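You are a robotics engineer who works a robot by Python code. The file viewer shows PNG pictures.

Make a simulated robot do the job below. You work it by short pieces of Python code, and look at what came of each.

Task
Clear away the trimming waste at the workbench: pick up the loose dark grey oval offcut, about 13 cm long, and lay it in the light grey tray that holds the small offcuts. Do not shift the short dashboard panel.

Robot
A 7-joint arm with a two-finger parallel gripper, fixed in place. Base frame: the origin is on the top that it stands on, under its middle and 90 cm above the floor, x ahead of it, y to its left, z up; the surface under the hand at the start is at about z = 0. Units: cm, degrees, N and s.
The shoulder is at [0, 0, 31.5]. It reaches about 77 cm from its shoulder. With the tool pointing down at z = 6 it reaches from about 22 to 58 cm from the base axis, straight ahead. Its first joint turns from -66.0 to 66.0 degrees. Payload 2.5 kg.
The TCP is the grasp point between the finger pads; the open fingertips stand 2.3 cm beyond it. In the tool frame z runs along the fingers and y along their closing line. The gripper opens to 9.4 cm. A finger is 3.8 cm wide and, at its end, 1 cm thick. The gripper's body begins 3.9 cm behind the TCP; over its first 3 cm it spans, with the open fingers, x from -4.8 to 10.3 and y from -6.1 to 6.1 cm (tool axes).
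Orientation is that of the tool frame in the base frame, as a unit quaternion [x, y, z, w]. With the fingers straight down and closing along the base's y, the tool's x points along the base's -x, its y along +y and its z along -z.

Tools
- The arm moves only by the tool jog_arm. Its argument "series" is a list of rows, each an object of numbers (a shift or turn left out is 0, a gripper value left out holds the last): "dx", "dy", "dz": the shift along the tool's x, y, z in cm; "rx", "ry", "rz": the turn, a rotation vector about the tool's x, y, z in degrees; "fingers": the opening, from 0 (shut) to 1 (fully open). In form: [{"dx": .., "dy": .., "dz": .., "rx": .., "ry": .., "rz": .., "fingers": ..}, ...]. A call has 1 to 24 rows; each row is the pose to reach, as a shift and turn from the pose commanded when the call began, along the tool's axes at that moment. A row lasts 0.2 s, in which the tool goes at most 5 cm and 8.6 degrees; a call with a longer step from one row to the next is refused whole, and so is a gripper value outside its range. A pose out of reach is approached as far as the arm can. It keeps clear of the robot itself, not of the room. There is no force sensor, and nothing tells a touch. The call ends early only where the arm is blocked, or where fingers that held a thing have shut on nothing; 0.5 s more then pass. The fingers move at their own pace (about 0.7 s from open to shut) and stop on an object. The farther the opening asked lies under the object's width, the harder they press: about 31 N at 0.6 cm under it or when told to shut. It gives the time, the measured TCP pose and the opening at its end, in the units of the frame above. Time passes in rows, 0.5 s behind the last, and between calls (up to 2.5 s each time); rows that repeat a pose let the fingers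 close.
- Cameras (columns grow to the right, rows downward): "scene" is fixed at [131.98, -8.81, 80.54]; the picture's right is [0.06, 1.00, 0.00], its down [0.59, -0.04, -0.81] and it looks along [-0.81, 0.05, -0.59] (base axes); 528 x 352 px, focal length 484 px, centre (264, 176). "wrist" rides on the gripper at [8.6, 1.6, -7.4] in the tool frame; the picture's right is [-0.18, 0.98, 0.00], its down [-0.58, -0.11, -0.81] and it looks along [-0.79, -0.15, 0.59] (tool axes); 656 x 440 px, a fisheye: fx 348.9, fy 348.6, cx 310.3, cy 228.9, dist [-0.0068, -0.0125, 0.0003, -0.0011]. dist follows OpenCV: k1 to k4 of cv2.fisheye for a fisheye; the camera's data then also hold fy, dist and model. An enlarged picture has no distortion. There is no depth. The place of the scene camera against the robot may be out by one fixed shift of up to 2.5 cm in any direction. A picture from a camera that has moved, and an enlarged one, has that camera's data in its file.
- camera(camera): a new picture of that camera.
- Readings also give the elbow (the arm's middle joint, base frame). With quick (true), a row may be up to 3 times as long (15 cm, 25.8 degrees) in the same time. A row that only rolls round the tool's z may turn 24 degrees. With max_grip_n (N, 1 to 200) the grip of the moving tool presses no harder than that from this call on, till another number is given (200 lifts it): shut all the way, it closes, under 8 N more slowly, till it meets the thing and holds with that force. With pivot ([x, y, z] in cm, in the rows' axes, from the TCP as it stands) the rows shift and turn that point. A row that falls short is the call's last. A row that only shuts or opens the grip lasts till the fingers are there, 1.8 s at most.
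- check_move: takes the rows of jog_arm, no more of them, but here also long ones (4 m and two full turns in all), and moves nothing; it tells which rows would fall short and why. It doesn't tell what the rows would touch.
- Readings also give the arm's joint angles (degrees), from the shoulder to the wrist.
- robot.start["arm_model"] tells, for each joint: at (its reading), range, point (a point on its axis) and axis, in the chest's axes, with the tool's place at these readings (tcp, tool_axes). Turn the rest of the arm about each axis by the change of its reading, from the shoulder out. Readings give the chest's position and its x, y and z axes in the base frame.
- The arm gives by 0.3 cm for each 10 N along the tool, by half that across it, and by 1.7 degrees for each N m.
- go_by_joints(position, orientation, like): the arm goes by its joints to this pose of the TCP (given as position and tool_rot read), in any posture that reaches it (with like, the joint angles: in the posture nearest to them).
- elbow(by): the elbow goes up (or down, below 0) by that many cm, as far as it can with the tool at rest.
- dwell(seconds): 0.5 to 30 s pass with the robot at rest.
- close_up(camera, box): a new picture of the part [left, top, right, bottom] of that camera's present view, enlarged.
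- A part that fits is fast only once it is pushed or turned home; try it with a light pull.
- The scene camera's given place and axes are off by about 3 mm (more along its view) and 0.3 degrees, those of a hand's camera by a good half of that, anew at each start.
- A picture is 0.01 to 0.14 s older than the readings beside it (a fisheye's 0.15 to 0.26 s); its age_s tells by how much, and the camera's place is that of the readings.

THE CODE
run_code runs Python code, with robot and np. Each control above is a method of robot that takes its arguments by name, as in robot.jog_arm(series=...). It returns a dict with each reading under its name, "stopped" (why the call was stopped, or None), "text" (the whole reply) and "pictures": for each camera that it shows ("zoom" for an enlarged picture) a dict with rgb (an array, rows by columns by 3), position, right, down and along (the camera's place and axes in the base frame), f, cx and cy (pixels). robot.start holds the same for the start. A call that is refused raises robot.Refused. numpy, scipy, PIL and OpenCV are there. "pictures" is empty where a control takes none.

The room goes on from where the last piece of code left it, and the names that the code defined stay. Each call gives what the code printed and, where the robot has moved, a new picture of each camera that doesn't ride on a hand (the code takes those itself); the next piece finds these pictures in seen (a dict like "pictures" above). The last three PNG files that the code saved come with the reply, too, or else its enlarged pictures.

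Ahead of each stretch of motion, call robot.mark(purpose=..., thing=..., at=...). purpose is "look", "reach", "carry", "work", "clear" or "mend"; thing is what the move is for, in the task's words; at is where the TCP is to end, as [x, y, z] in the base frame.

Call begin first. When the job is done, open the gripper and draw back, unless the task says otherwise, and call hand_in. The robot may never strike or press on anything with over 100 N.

Request:
begin()

```text
The code runs in /workdir/runs/start0.
time_s: 0.0
position: [43.98, 0.05, 25.87]
tool_rot: [0.0, 1.0, 0.0, 0.0]
finger_gap: 9.38
joint angles: [-1.5, 29.2, -1.9, 92.4, 1.1, 58.5, -0.7]
elbow: [17.09, 0.62, 56.21]
chest position: [0.01, -0.02, 31.39]
chest axes: [[1.0, 0.0, 0.0], [0.0, 1.0, 0.0], [0.0, 0.0, 1.0]]
at 0 s; pictures: scene
```

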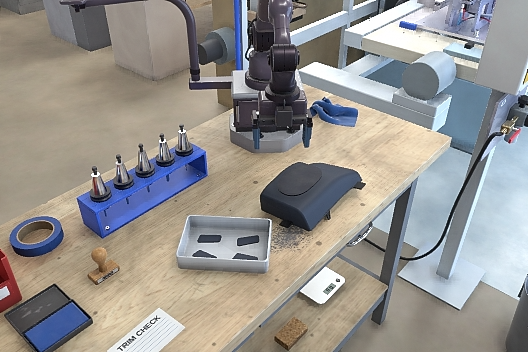

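```python
from PIL import Image
print(robot.start.keys())
print(robot.start['arm_model'])
sc=robot.start['pictures']['scene']
print({k:v for k,v in sc.items() if k!='rgb'})
z=robot.close_up(camera='scene',box=[245,145,385,245])
Image.fromarray(z['pictures']['zoom']['rgb']).save('a.png')
print({k:v for k,v in z['pictures']['zoom'].items() if k!='rgb'}, z['pictures']['zoom']['rgb'].shape)
zp=z['pictures']['zoom']
z=robot.close_up(camera='scene',box=[165,195,295,285])
zt=z['pictures']['zoom']
Image.fromarray(zt['rgb']).save('b.png')
w=robot.camera(camera='wrist')
w0=w['pictures']['wrist']
Image.fromarray(w0['rgb']).save('c.png')
print({k:v for k,v in w0.items() if k!='rgb'})
```

```text
dict_keys(['stopped', 'text', 'time_s', 'position', 'tool_rot', 'finger_gap', 'joint angles', 'elbow', 'chest position', 'chest axes', 'pictures', 'arm_model'])
{'at': [-1.52, 29.16, -1.92, 92.38, 1.1, 58.48, -0.73], 'range': [[-64.0, 64.0], [-84.0, 118.0], [-147.0, 147.0], [2.0, 147.0], [-164.0, 164.0], [-115.0, 115.0], [-172.0, 172.0]], 'point': [[0.0, 0.0, -11.5], [0.0, 0.0, 0.0], [4.38, 0.12, 7.86], [17.0, 0.36, 24.87], [26.62, 0.29, 22.18], [44.0, 0.07, 11.52], [44.0, 0.07, 5.12]], 'axis': [[0.0, 0.0, -1.0], [-0.0265, 0.9996, 0.0], [0.4871, 0.0129, 0.8733], [0.0027, 0.9999, -0.0163], [0.8524, -0.0108, -0.5228], [0.0127, 0.9999, 0.0001], [0.0, 0.0001, -1.0]], 'slides': [False, False, False, False, False, False, False], 'tcp': [44.0, 0.07, -5.58], 'tool_axes': [[-1.0, 0.0, 0.0], [0.0, 1.0, 0.0001], [0.0, 0.0001, -1.0]]}
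{'position': array([131.98,  -8.81,  80.54]), 'right': array([0.0632, 0.998 , 0.    ]), 'down': array([ 0.5864, -0.0371, -0.8092]), 'along': array([-0.8076,  0.0511, -0.5875]), 'f': 483.6, 'cx': 264.0, 'cy': 176.0, 'age_s': 0.127}
{'position': array([131.98,  -8.81,  80.54]), 'right': array([0.0632, 0.998 , 0.    ]), 'down': array([ 0.5864, -0.0371, -0.8092]), 'along': array([-0.8076,  0.0511, -0.5875]), 'f': 1702.1, 'cx': 84.5, 'cy': 109.1, 'age_s': 0.127} (352, 528, 3)
{'position': array([35.44,  1.61, 33.39]), 'right': array([0.1845, 0.9828, 0.0011]), 'down': array([ 0.5821, -0.1101,  0.8057]), 'along': array([ 0.7919, -0.148 , -0.5924]), 'f': 348.9, 'cx': 310.3, 'cy': 228.9, 'fy': 348.6, 'dist': array([-0.0068, -0.0125,  0.0003, -0.0011]), 'model': 'fisheye', 'age_s': 0.225}
at 0 s; pictures: a.png, b.png, c.png
```

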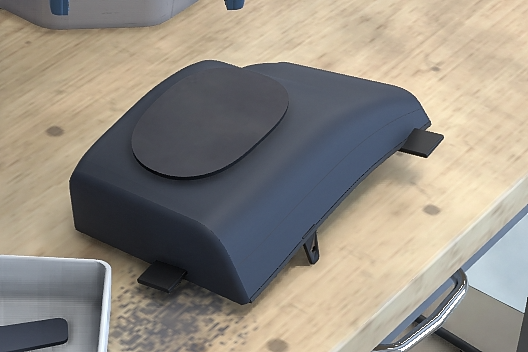

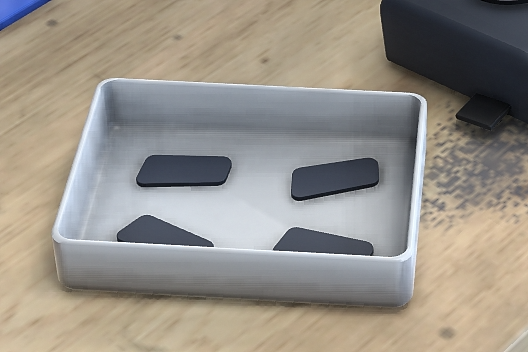

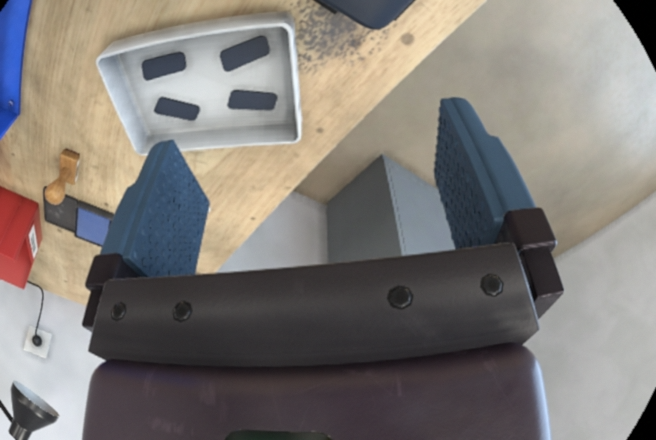

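```python
def zoom(cam,box,name=None):
    z=robot.close_up(camera=cam,box=box)['pictures']['zoom']
    if name: Image.fromarray(z['rgb']).resize((z['rgb'].shape[1]*2,z['rgb'].shape[0]*2),Image.LANCZOS).save(name)
    return z
def info(p): print({k:(v if k!='rgb' else v.shape) for k,v in p.items()})
zo=zoom('scene',[260,152,348,210],'a.png'); info(zo)
zw=zoom('wrist',[270,0,450,120],'b.png'); info(zw)
zg=zoom('scene',[225,85,335,160],'c.png'); info(zg)
```

```text
{'position': array([131.98,  -8.81,  80.54]), 'right': array([0.0632, 0.998 , 0.    ]), 'down': array([ 0.5864, -0.0371, -0.8092]), 'along': array([-0.8076,  0.0511, -0.5875]), 'f': 2901.3, 'cx': 24.0, 'cy': 146.0, 'age_s': 0.127, 'rgb': (352, 528, 3)}
{'position': array([35.44,  1.61, 33.39]), 'right': array([0.1845, 0.9828, 0.0011]), 'down': array([ 0.5821, -0.1101,  0.8057]), 'along': array([ 0.7919, -0.148 , -0.5924]), 'f': 1012.6, 'cx': 138.8, 'cy': 916.5, 'age_s': 0.225, 'rgb': (656, 656, 3)}
{'position': array([131.98,  -8.81,  80.54]), 'right': array([0.0632, 0.998 , 0.    ]), 'down': array([ 0.5864, -0.0371, -0.8092]), 'along': array([-0.8076,  0.0511, -0.5875]), 'f': 2269.5, 'cx': 188.9, 'cy': 427.1, 'age_s': 0.127, 'rgb': (352, 528, 3)}
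at 0 s; pictures: a.png, b.png, c.png
```

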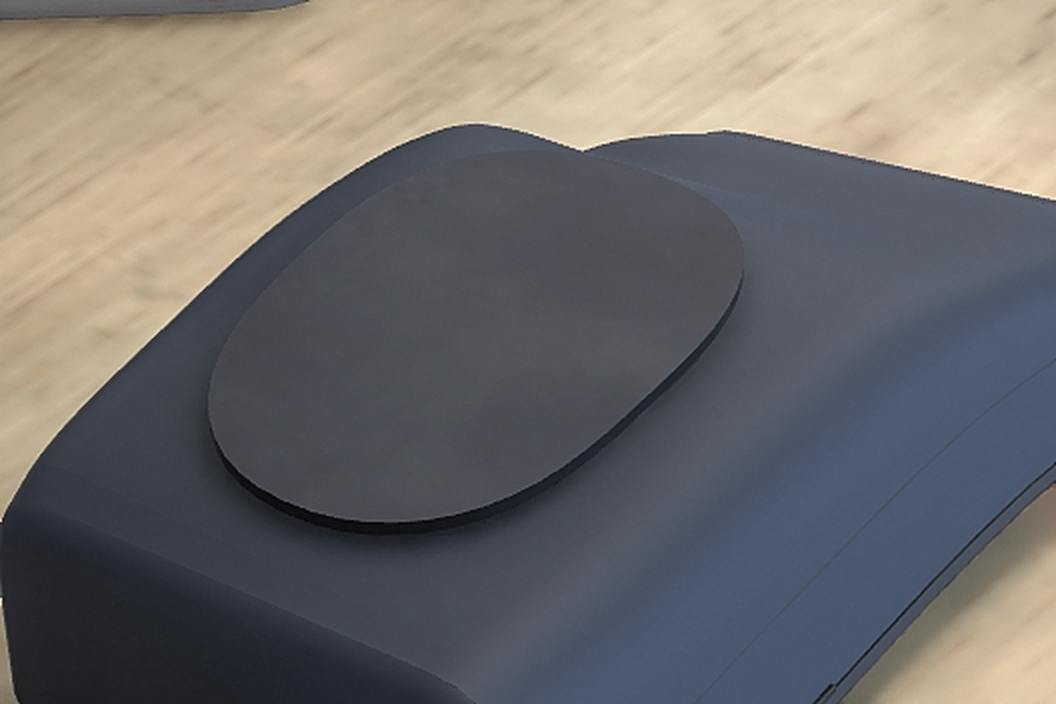

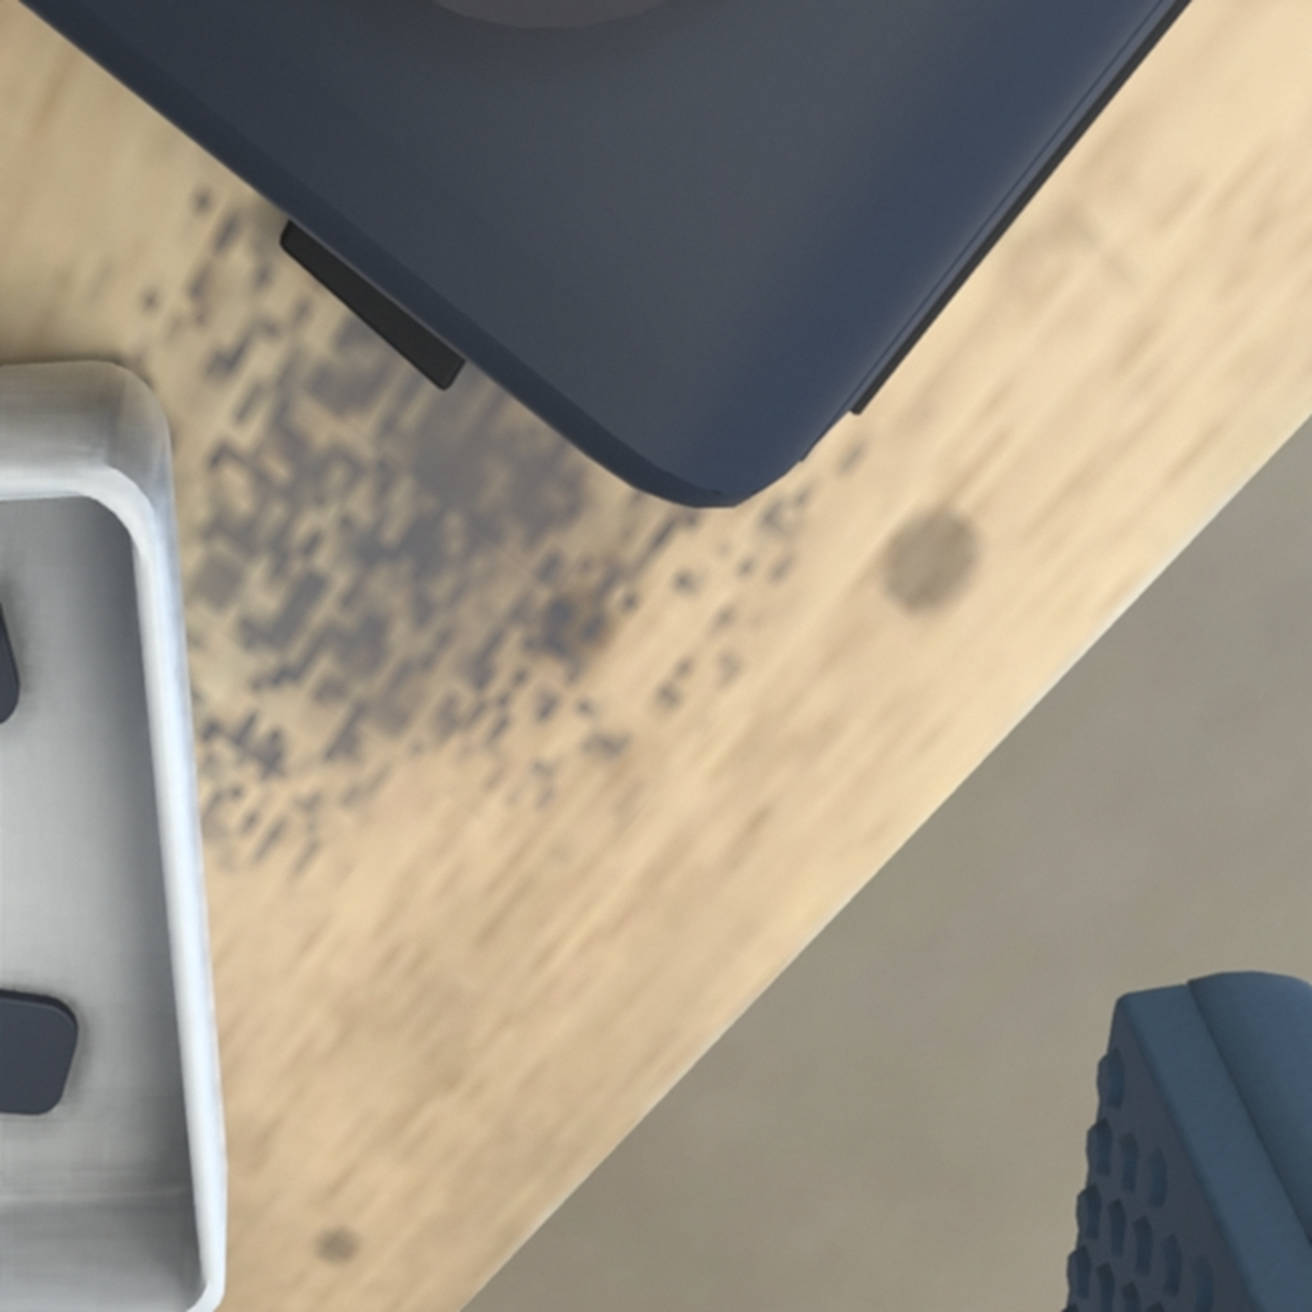

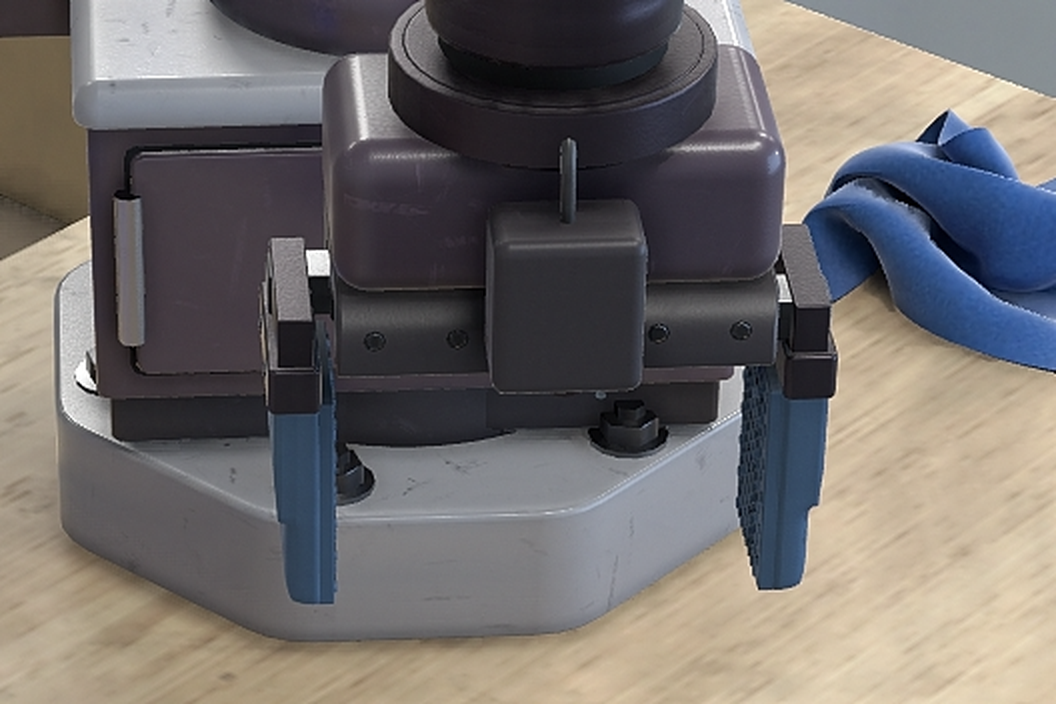

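```python
import cv2
def ray(p,u,v):
    if p.get('model')=='fisheye':
        K=np.array([[p['f'],0,p['cx']],[0,p['fy'],p['cy']],[0,0,1]])
        x,y=cv2.fisheye.undistortPoints(np.array([[[u,v]]],float),K,np.array(p['dist'],float))[0,0]
    else:
        x=(u-p['cx'])/p['f']; y=(v-p['cy'])/p['f']
    d=p['along']+x*p['right']+y*p['down']
    return np.array(p['position'],float), d/np.linalg.norm(d)
def atz(p,u,v,z,sh=np.zeros(3)):
    o,d=ray(p,u,v); o=o+sh
    return o+d*(z-o[2])/d[2]
def proj(p,P,sh=np.zeros(3)):
    P=np.atleast_2d(P)-p['position']-sh
    c=np.stack([P@p['right'],P@p['down'],P@p['along']],1)
    if p.get('model')=='fisheye':
        r=np.hypot(c[:,0],c[:,1]); th=np.arctan2(r,c[:,2]); k=p['dist']
        td=th*(1+k[0]*th**2+k[1]*th**4+k[2]*th**6+k[3]*th**8)
        return np.stack([p['cx']+p['f']*td*c[:,0]/r,p['cy']+p['fy']*td*c[:,1]/r],1)
    return np.stack([p['cx']+p['f']*c[:,0]/c[:,2],p['cy']+p['f']*c[:,1]/c[:,2]],1)
def tri(rs):
    A=np.zeros((3,3));b=np.zeros(3)
    for o,d in rs:
        M=np.eye(3)-np.outer(d,d);A+=M;b+=M@o
    P=np.linalg.solve(A,b)
    return P,[float(np.linalg.norm(np.cross(P-o,d))) for o,d in rs]
np.set_printoptions(precision=2,suppress=True)
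print('knot',atz(zw,931/2,558/2,0),atz(zp,277,345,0))
print('knot2',atz(zw,336/2,1245/2,0),atz(zt,447,333,0))
print('tips',proj(zg,[[43.98+.8,0.05-4.69,23.57],[43.98+.8,0.05+4.69,23.57],[43.98+.8,0.05-5.69,23.57],[43.98+.8,0.05+5.69,23.57]])*2)
print('tab',tri([ray(zw,281/2,243/2),ray(zp,137,279)]),tri([ray(zw,445/2,389/2),ray(zp,168,290)]))
for zz in (6,7,8,9):
    print(zz,[atz(zo,u/2,v/2,zz) for u,v in [(478,336),(385,521),(208,405),(540,150),(744,265)]])
zw2=zoom('wrist',[85,5,315,165],'b.png'); info(zw2)
```

```text
knot [50.17  8.85  0.  ] [49.19  9.47  0.  ]
knot2 [60.83 -1.93  0.  ] [60.12 -1.46  0.  ]
tips [[318.97 627.97]
 [725.52 613.91]
 [275.4  629.48]
 [768.64 612.42]]
tab (array([44.07,  0.23,  1.93]), [0.15912649869308806, 0.159126498693088]) (array([45.87,  2.13,  2.41]), [0.2095643698730735, 0.20956436987307472])
6 [array([31.72,  6.86,  6.  ]), array([38.02,  4.14,  6.  ]), array([33.82,  0.82,  6.  ]), array([24.76,  9.13,  6.  ]), array([29.47, 13.02,  6.  ])]
7 [array([33.07,  6.65,  7.  ]), array([39.28,  3.96,  7.  ]), array([35.13,  0.69,  7.  ]), array([26.2 ,  8.89,  7.  ]), array([30.85, 12.73,  7.  ])]
8 [array([34.41,  6.44,  8.  ]), array([40.54,  3.79,  8.  ]), array([36.45,  0.56,  8.  ]), array([27.64,  8.65,  8.  ]), array([32.22, 12.44,  8.  ])]
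9 [array([35.76,  6.23,  9.  ]), array([41.81,  3.62,  9.  ]), array([37.77,  0.43,  9.  ]), array([29.07,  8.41,  9.  ]), array([33.6 , 12.14,  9.  ])]
{'position': array([35.44,  1.61, 33.39]), 'right': array([0.18, 0.98, 0.  ]), 'down': array([ 0.58, -0.11,  0.81]), 'along': array([ 0.79, -0.15, -0.59]), 'f': 685.8, 'cx': 645.1, 'cy': 712.2, 'age_s': 0.225, 'rgb': (656, 656, 3)}
at 0 s; pictures: b.png
```

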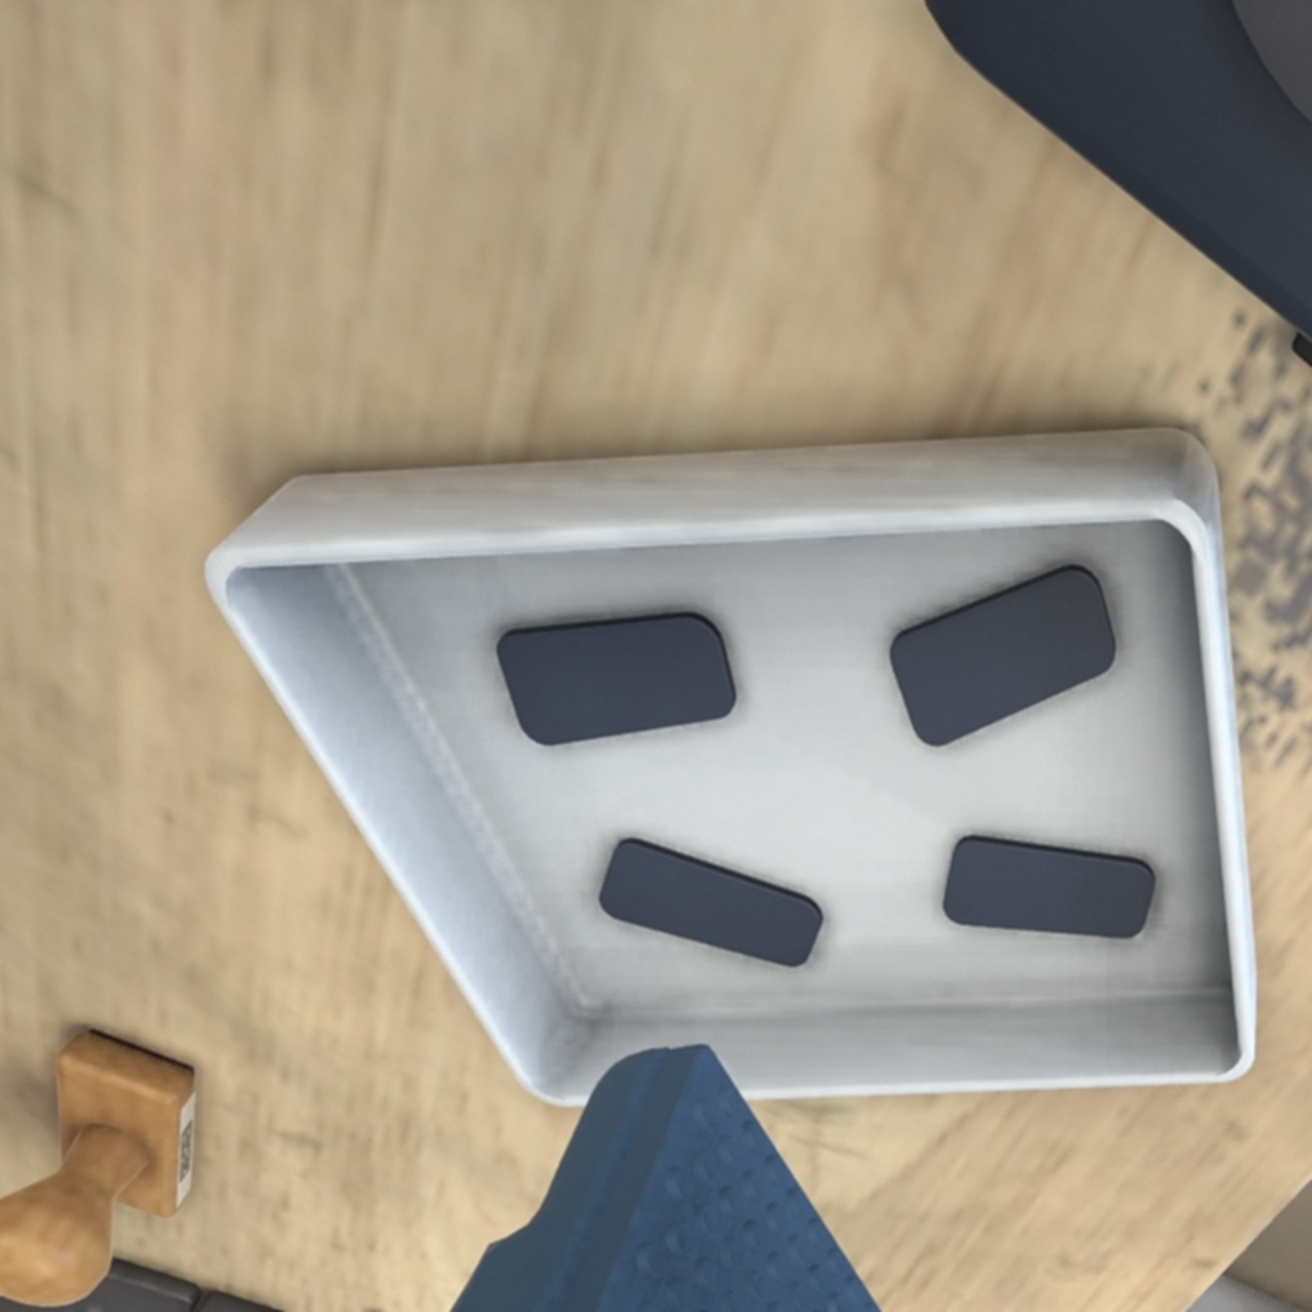

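```python
sh=np.array([0.85,-0.55,0])
# average a few zooms for less grain
ims=[zoom('scene',[260,152,348,210])['rgb'].astype(float) for i in range(4)]
im=np.mean(ims,0)
e=np.clip((im-40)*3.2,0,255).astype(np.uint8)
Image.fromarray(e[40:290,80:400]).resize((1280,1000),Image.BICUBIC).save('a.png')
# tray rim corners
for a,b in [((215,560),(103,81)),((1192,512),(422,97)),((1243,1072),(410,258)),((543,1095),(55,240))]:
    o,d=ray(zt,*b)
    print(tri([ray(zw2,a[0]/2,a[1]/2),(o+sh,d)]))
for a,b in [((617,678),(184,169)),((1003,655),(335,177))]:
    o,d=ray(zt,*b)
    print(tri([ray(zw2,a[0]/2,a[1]/2),(o+sh,d)]))
```

```text
(array([ 42.9 , -21.62,   3.81]), [0.35254920440180154, 0.352549204401801])
(array([45.61, -2.24,  4.05]), [0.07273567943271009, 0.07273567943270941])
(array([58.89, -4.  ,  3.92]), [0.04564603009610932, 0.04564603009611112])
(array([ 56.26, -23.53,   3.71]), [0.28187376362498556, 0.2818737636249829])
(array([ 47.61, -16.76,   0.66]), [0.24762475405040224, 0.24762475405040563])
(array([48.79, -7.68,  0.67]), [0.1397861507173602, 0.13978615071735917])
at 0 s; pictures: a.png
```

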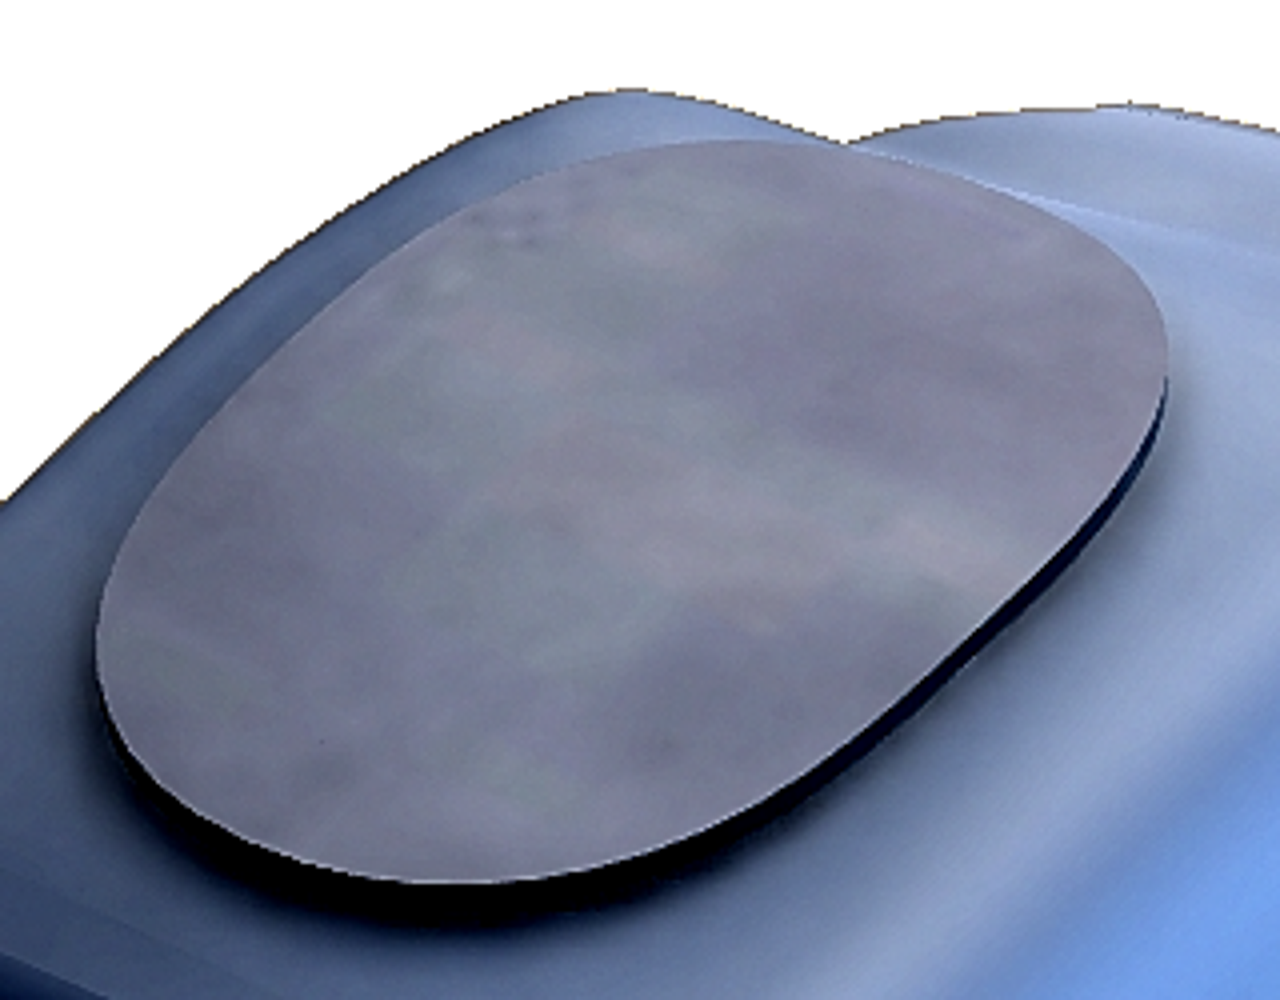

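```python
pts=np.array([(97,650),(103,590),(130,530),(180,455),(250,378),(330,303),(420,238),(500,194),(600,158),(680,143),(750,140),(845,148),(920,165),(1000,192),(1080,228),(1130,268),(1160,315),(1167,360),(1158,405),(1125,468),(1070,535),(1000,603),(920,678),(840,745),(760,800),(680,840),(600,865),(520,879),(450,882),(380,877),(300,860),(230,830),(170,792),(125,742),(103,695)],float)
uv=np.stack([(pts[:,0]+.5)/4-.5+80,(pts[:,1]+.5)/4-.5+40],1)+0.5
for zz in (6,7,8,9):
    P=np.array([atz(zo,u,v,zz,sh) for u,v in uv])
    r=cv2.minAreaRect(P[:,:2].astype(np.float32))
    W=np.array([atz(zw,u/2,v/2,zz) for u,v in [(430,0),(480,19),(545,28),(620,19),(680,0)]]+[atz(zw2,u/2,v/2,zz) for u,v in [(1230,0),(1262,62),(1310,120)]])
    print(zz,r,[round(cv2.pointPolygonTest(P[:,:2].astype(np.float32),(float(w[0]),float(w[1])),True),2) for w in W])
```

```text
6 ((32.21211624145508, 6.106449127197266), (8.881525993347168, 14.722553253173828), 51.270076751708984) [-2.58, -2.71, -2.79, -2.85, -2.84, -1.61, -1.92, -2.16]
7 ((33.56196212768555, 5.898956298828125), (8.762374877929688, 14.525043487548828), 51.270076751708984) [-1.15, -1.23, -1.3, -1.36, -1.38, -0.58, -0.76, -0.89]
8 ((34.91181564331055, 5.691462516784668), (8.64322280883789, 14.327531814575195), 51.27004623413086) [0.27, 0.24, 0.18, 0.13, 0.06, 0.12, 0.18, 0.27]
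9 ((36.26167297363281, 5.483972549438477), (8.524070739746094, 14.130016326904297), 51.27012634277344) [1.56, 1.65, 1.66, 1.58, 1.47, 0.38, 0.69, 1.1]
at 0 s; pictures: none, as the robot has not moved
```

```python
from scipy.optimize import least_squares
from scipy.spatial.transform import Rotation as Rot
def frame(q):
    return Rot.from_euler('ZYX',q[3:6],degrees=True).as_matrix()
def resid_rays(q,rays):
    R=frame(q);c=q[:3];a,b,n=q[6:9]
    O=np.array([r[0] for r in rays]);D=np.array([r[1] for r in rays])
    t=((c-O)@R[:,2])/(D@R[:,2]);L=(O+D*t[:,None]-c)@R
    s=(np.abs(L[:,0]/a)**n+np.abs(L[:,1]/b)**n)**(1/n)
    return (1-1/s)*np.hypot(L[:,0],L[:,1])
rs=[(ray(zo,u,v)[0]+sh,ray(zo,u,v)[1]) for u,v in uv]
rw0=[ray(zw,u/2,v/2) for u,v in [(430,0),(480,19),(545,28),(620,19),(680,0)]]+[ray(zw2,u/2,v/2) for u,v in [(1230,0),(1262,62),(1310,120)]]
for wl in (0,0.1,3):
    f=lambda q:np.r_[resid_rays(q,rs),0.5*resid_rays(q,rw0),wl*(q[6]-6.5),0.003*q[4],0.003*q[5]]
    s=least_squares(f,[35,5.7,8,-40,0,0,6.5,4.3,2.5])
    print(s.x,np.std(s.fun),frame(s.x)[:,2])
# panel base edges
for u,v in [(76,230),(243,304),(431,124)]:
    print(atz(zp,u,v,0,sh))
print(atz(zw,20/2,0,6),atz(zw,600/2,465/2,6))
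```

```text
[ 35.33   5.74   8.3  -41.85   4.71   3.15   6.52   4.49   2.48] 0.0834512035214282 [ 0.02 -0.1   1.  ]
[ 35.33   5.74   8.3  -41.86   4.72   3.16   6.52   4.49   2.48] 0.08345132801311683 [ 0.02 -0.1   1.  ]
[ 35.35   5.73   8.31 -41.99   4.88   3.23   6.5    4.5    2.48] 0.08345760592329722 [ 0.03 -0.1   0.99]
[37.14 -3.93  0.  ]
[45.85  7.19  0.  ]
[25.87 25.04  0.  ]
[40.45 -1.98  6.  ] [45.76  3.61  6.  ]
at 0 s; pictures: none, as the robot has not moved
```

```python
from scipy.spatial.transform import Slerp
state={'p':np.array(robot.start['position'],float),'R':Rot.from_quat(robot.start['tool_rot'])}
R0=Rot.from_quat([0,1,0,0])
def rows_for(poses,fingers=None):
    rows=[]
    for i,(p,R) in enumerate(poses):
        d=state['R'].inv().apply(np.array(p)-state['p']); r=(state['R'].inv()*R).as_rotvec(degrees=True)
        row=dict(dx=float(d[0]),dy=float(d[1]),dz=float(d[2]),rx=float(r[0]),ry=float(r[1]),rz=float(r[2]))
        if fingers is not None and fingers[i] is not None: row['fingers']=float(fingers[i])
        rows.append(row)
    return rows
def ease(n):
    t=np.arange(1,n+1)/n
    return t*t*(3-2*t)
def line(p,R,n):
    sl=Slerp([0,1],Rot.concatenate([state['R'],R]))
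    return [(state['p']+(np.array(p)-state['p'])*t,sl(min(t,1.))) for t in ease(n)]
def run(poses,fingers=None,**kw):
    r=robot.jog_arm(series=rows_for(poses,fingers),**kw)
    state['p']=np.array(poses[-1][0],float);state['R']=poses[-1][1]
    print(r['text'],'\nstopped',r['stopped'],'err',np.array(r['position'])-state['p'],(Rot.from_quat(r['tool_rot'])*state['R'].inv()).as_rotvec(degrees=True))
    return r
Rg=Rot.from_euler('ZYX',[-42,2,1],degrees=True)*R0
ps=line([35.4,5.4,17],Rg,9)
print(robot.check_move(series=rows_for(ps))['text'])
robot.mark(purpose='reach',thing='dark grey oval offcut',at=[35.3,5.7,10.3])
r=run(ps)
w1=robot.camera(camera='wrist')['pictures']['wrist']
Image.fromarray(w1['rgb']).resize((1312,880),Image.LANCZOS).save('a.png'); info(w1)
```

```text
every row is in reach
time_s: 2.2
position: [35.38, 5.45, 17.17]
tool_rot: [0.359, 0.933, 0.013, -0.011]
finger_gap: 9.38
joint angles: [-14.7, 27.4, -8.1, 117.0, 9.4, 36.7, 42.0]
elbow: [15.72, 3.4, 56.95]
joints allow a turn about the tool's z of: [170.0, -270.0]
chest position: [0.01, -0.02, 31.39]
chest axes: [[1.0, 0.0, 0.0], [0.0, 1.0, 0.0], [0.0, 0.0, 1.0]] 
stopped None err [-0.02  0.05  0.17] [-0.24 -0.17 -0.08]
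{'position': array([30.16, 12.04, 24.96]), 'right': array([0.8 , 0.61, 0.01]), 'down': array([ 0.37, -0.5 ,  0.79]), 'along': array([ 0.48, -0.62, -0.62]), 'f': 348.9, 'cx': 310.3, 'cy': 228.9, 'fy': 348.6, 'dist': array([-0.01, -0.01,  0.  , -0.  ]), 'model': 'fisheye', 'age_s': 0.222, 'rgb': (440, 656, 3)}
at 2 s; pictures: scene, a.png
```

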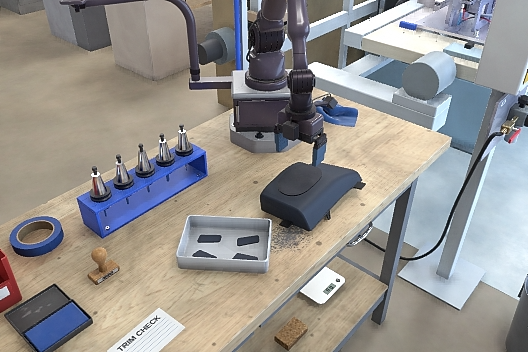

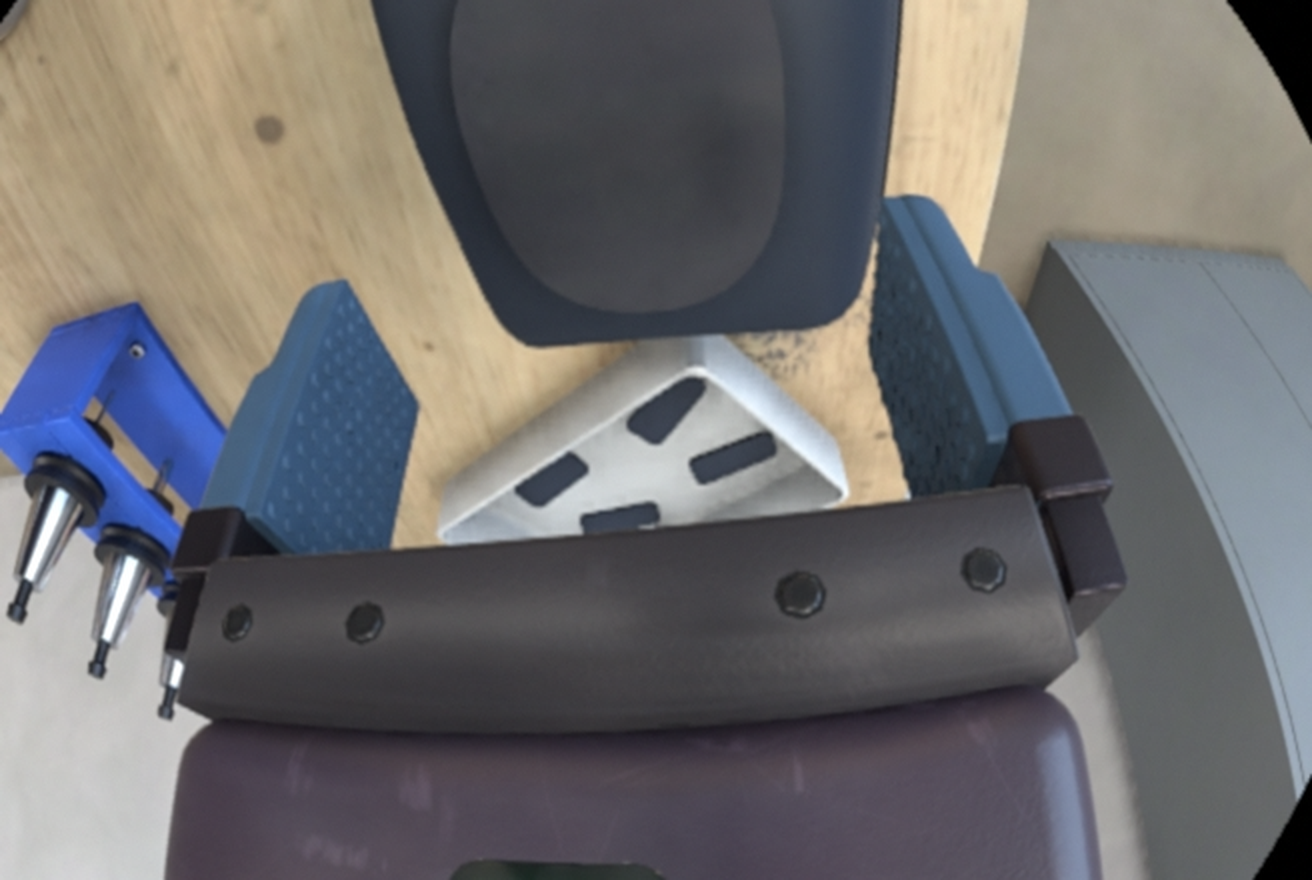

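```python
r1=r
def zavg(cam,box,n=4):
    zs=[zoom(cam,box) for i in range(n)]
    z=dict(zs[0]); z['rgb']=np.mean([q['rgb'].astype(float) for q in zs],0); return z
def enh(z,name,lo=35,g=3.2,s=2):
    e=np.clip((z['rgb']-lo)*g,0,255).astype(np.uint8)
    I=Image.fromarray(e).resize((e.shape[1]*s,e.shape[0]*s),Image.BICUBIC)
    if name: I.save(name)
    return I
z1=zavg('wrist',[190,0,440,175]); info(z1); enh(z1,'a.png')
s1=zavg('scene',[245,115,375,205]); info(s1); enh(s1,'b.png',10,1.6)
```

```text
{'position': array([30.16, 12.04, 24.96]), 'right': array([0.8 , 0.61, 0.01]), 'down': array([ 0.37, -0.5 ,  0.79]), 'along': array([ 0.48, -0.62, -0.62]), 'f': 729.0, 'cx': 313.8, 'cy': 686.6, 'age_s': 0.222, 'rgb': (656, 656, 3)}
{'position': array([131.98,  -8.81,  80.54]), 'right': array([0.06, 1.  , 0.  ]), 'down': array([ 0.59, -0.04, -0.81]), 'along': array([-0.81,  0.05, -0.59]), 'f': 1891.2, 'cx': 84.1, 'cy': 238.6, 'age_s': 0.124, 'rgb': (352, 528, 3)}
at 2 s; pictures: a.png, b.png
```

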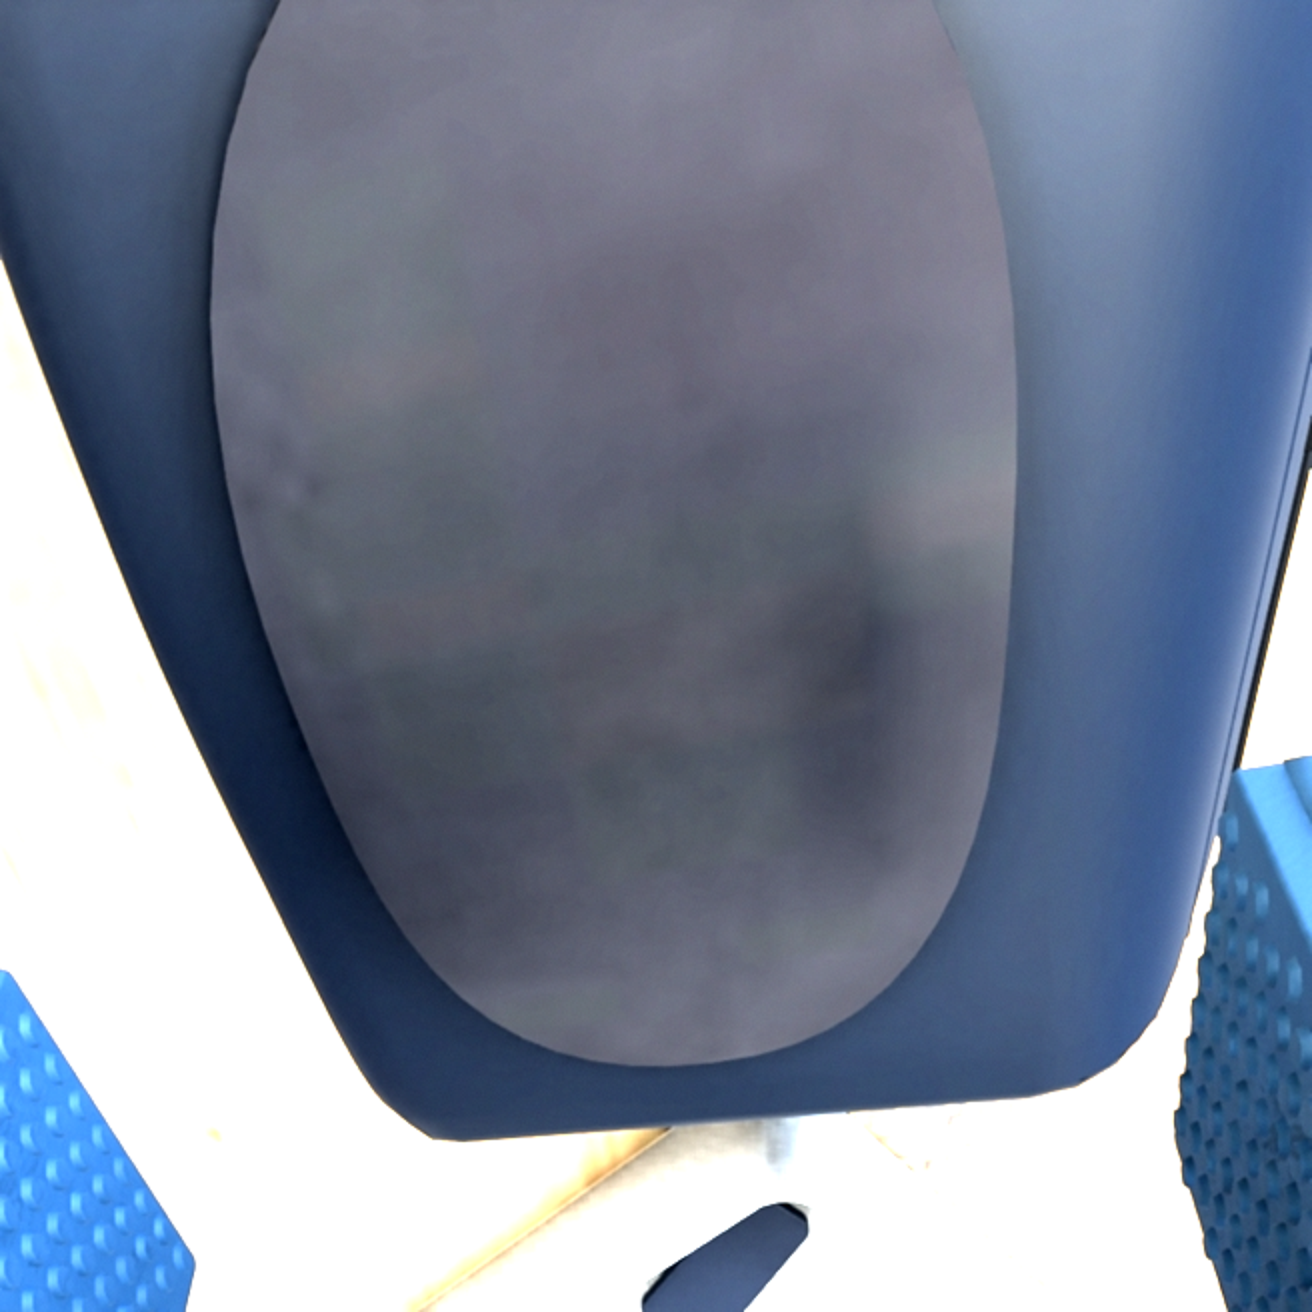

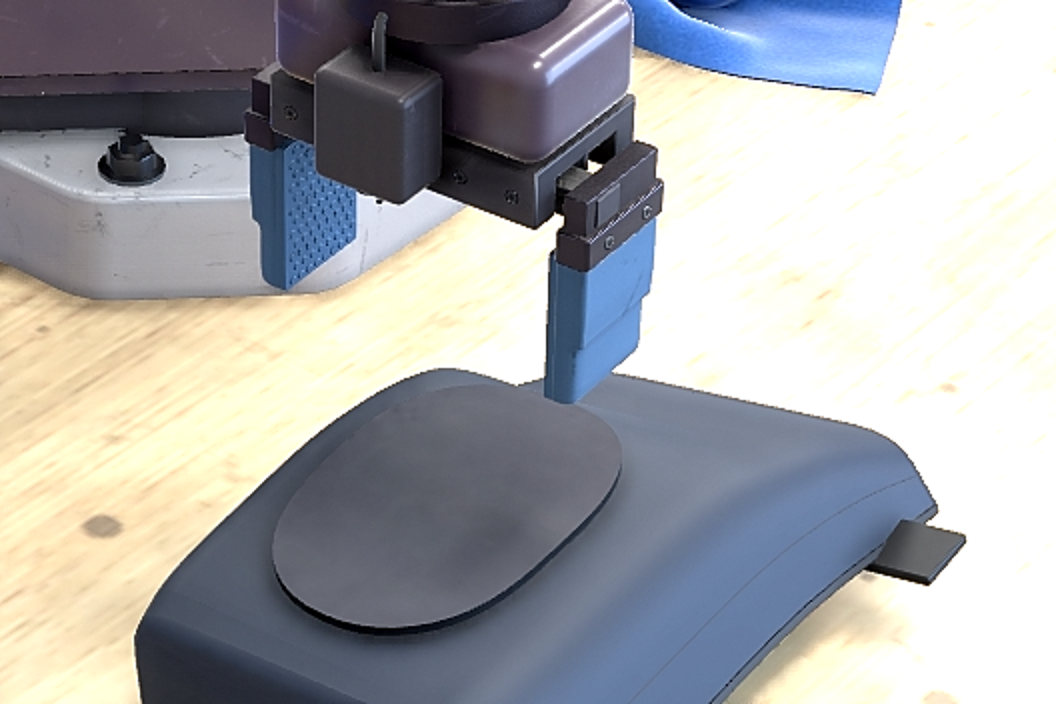

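```python
sf=zavg('scene',[268,118,356,176]); info(sf); enh(sf,'a.png',10,1.6,3)
zl=zavg('wrist',[100,40,260,220],2); info(zl); enh(zl,'b.png',0,1.1)
zr=zavg('wrist',[380,80,540,260],2); info(zr); enh(zr,'c.png',0,1.1)
```

```text
{'position': array([131.98,  -8.81,  80.54]), 'right': array([0.06, 1.  , 0.  ]), 'down': array([ 0.59, -0.04, -0.81]), 'along': array([-0.81,  0.05, -0.59]), 'f': 2901.3, 'cx': -24.0, 'cy': 350.0, 'age_s': 0.124, 'rgb': (352, 528, 3)}
{'position': array([30.16, 12.04, 24.96]), 'right': array([0.8 , 0.61, 0.01]), 'down': array([ 0.37, -0.5 ,  0.79]), 'along': array([ 0.48, -0.62, -0.62]), 'f': 952.2, 'cx': 775.6, 'cy': 680.5, 'age_s': 0.222, 'rgb': (656, 656, 3)}
{'position': array([30.16, 12.04, 24.96]), 'right': array([0.8 , 0.61, 0.01]), 'down': array([ 0.37, -0.5 ,  0.79]), 'along': array([ 0.48, -0.62, -0.62]), 'f': 997.5, 'cx': -197.6, 'cy': 550.2, 'age_s': 0.222, 'rgb': (656, 656, 3)}
at 2 s; pictures: a.png, b.png, c.png
```

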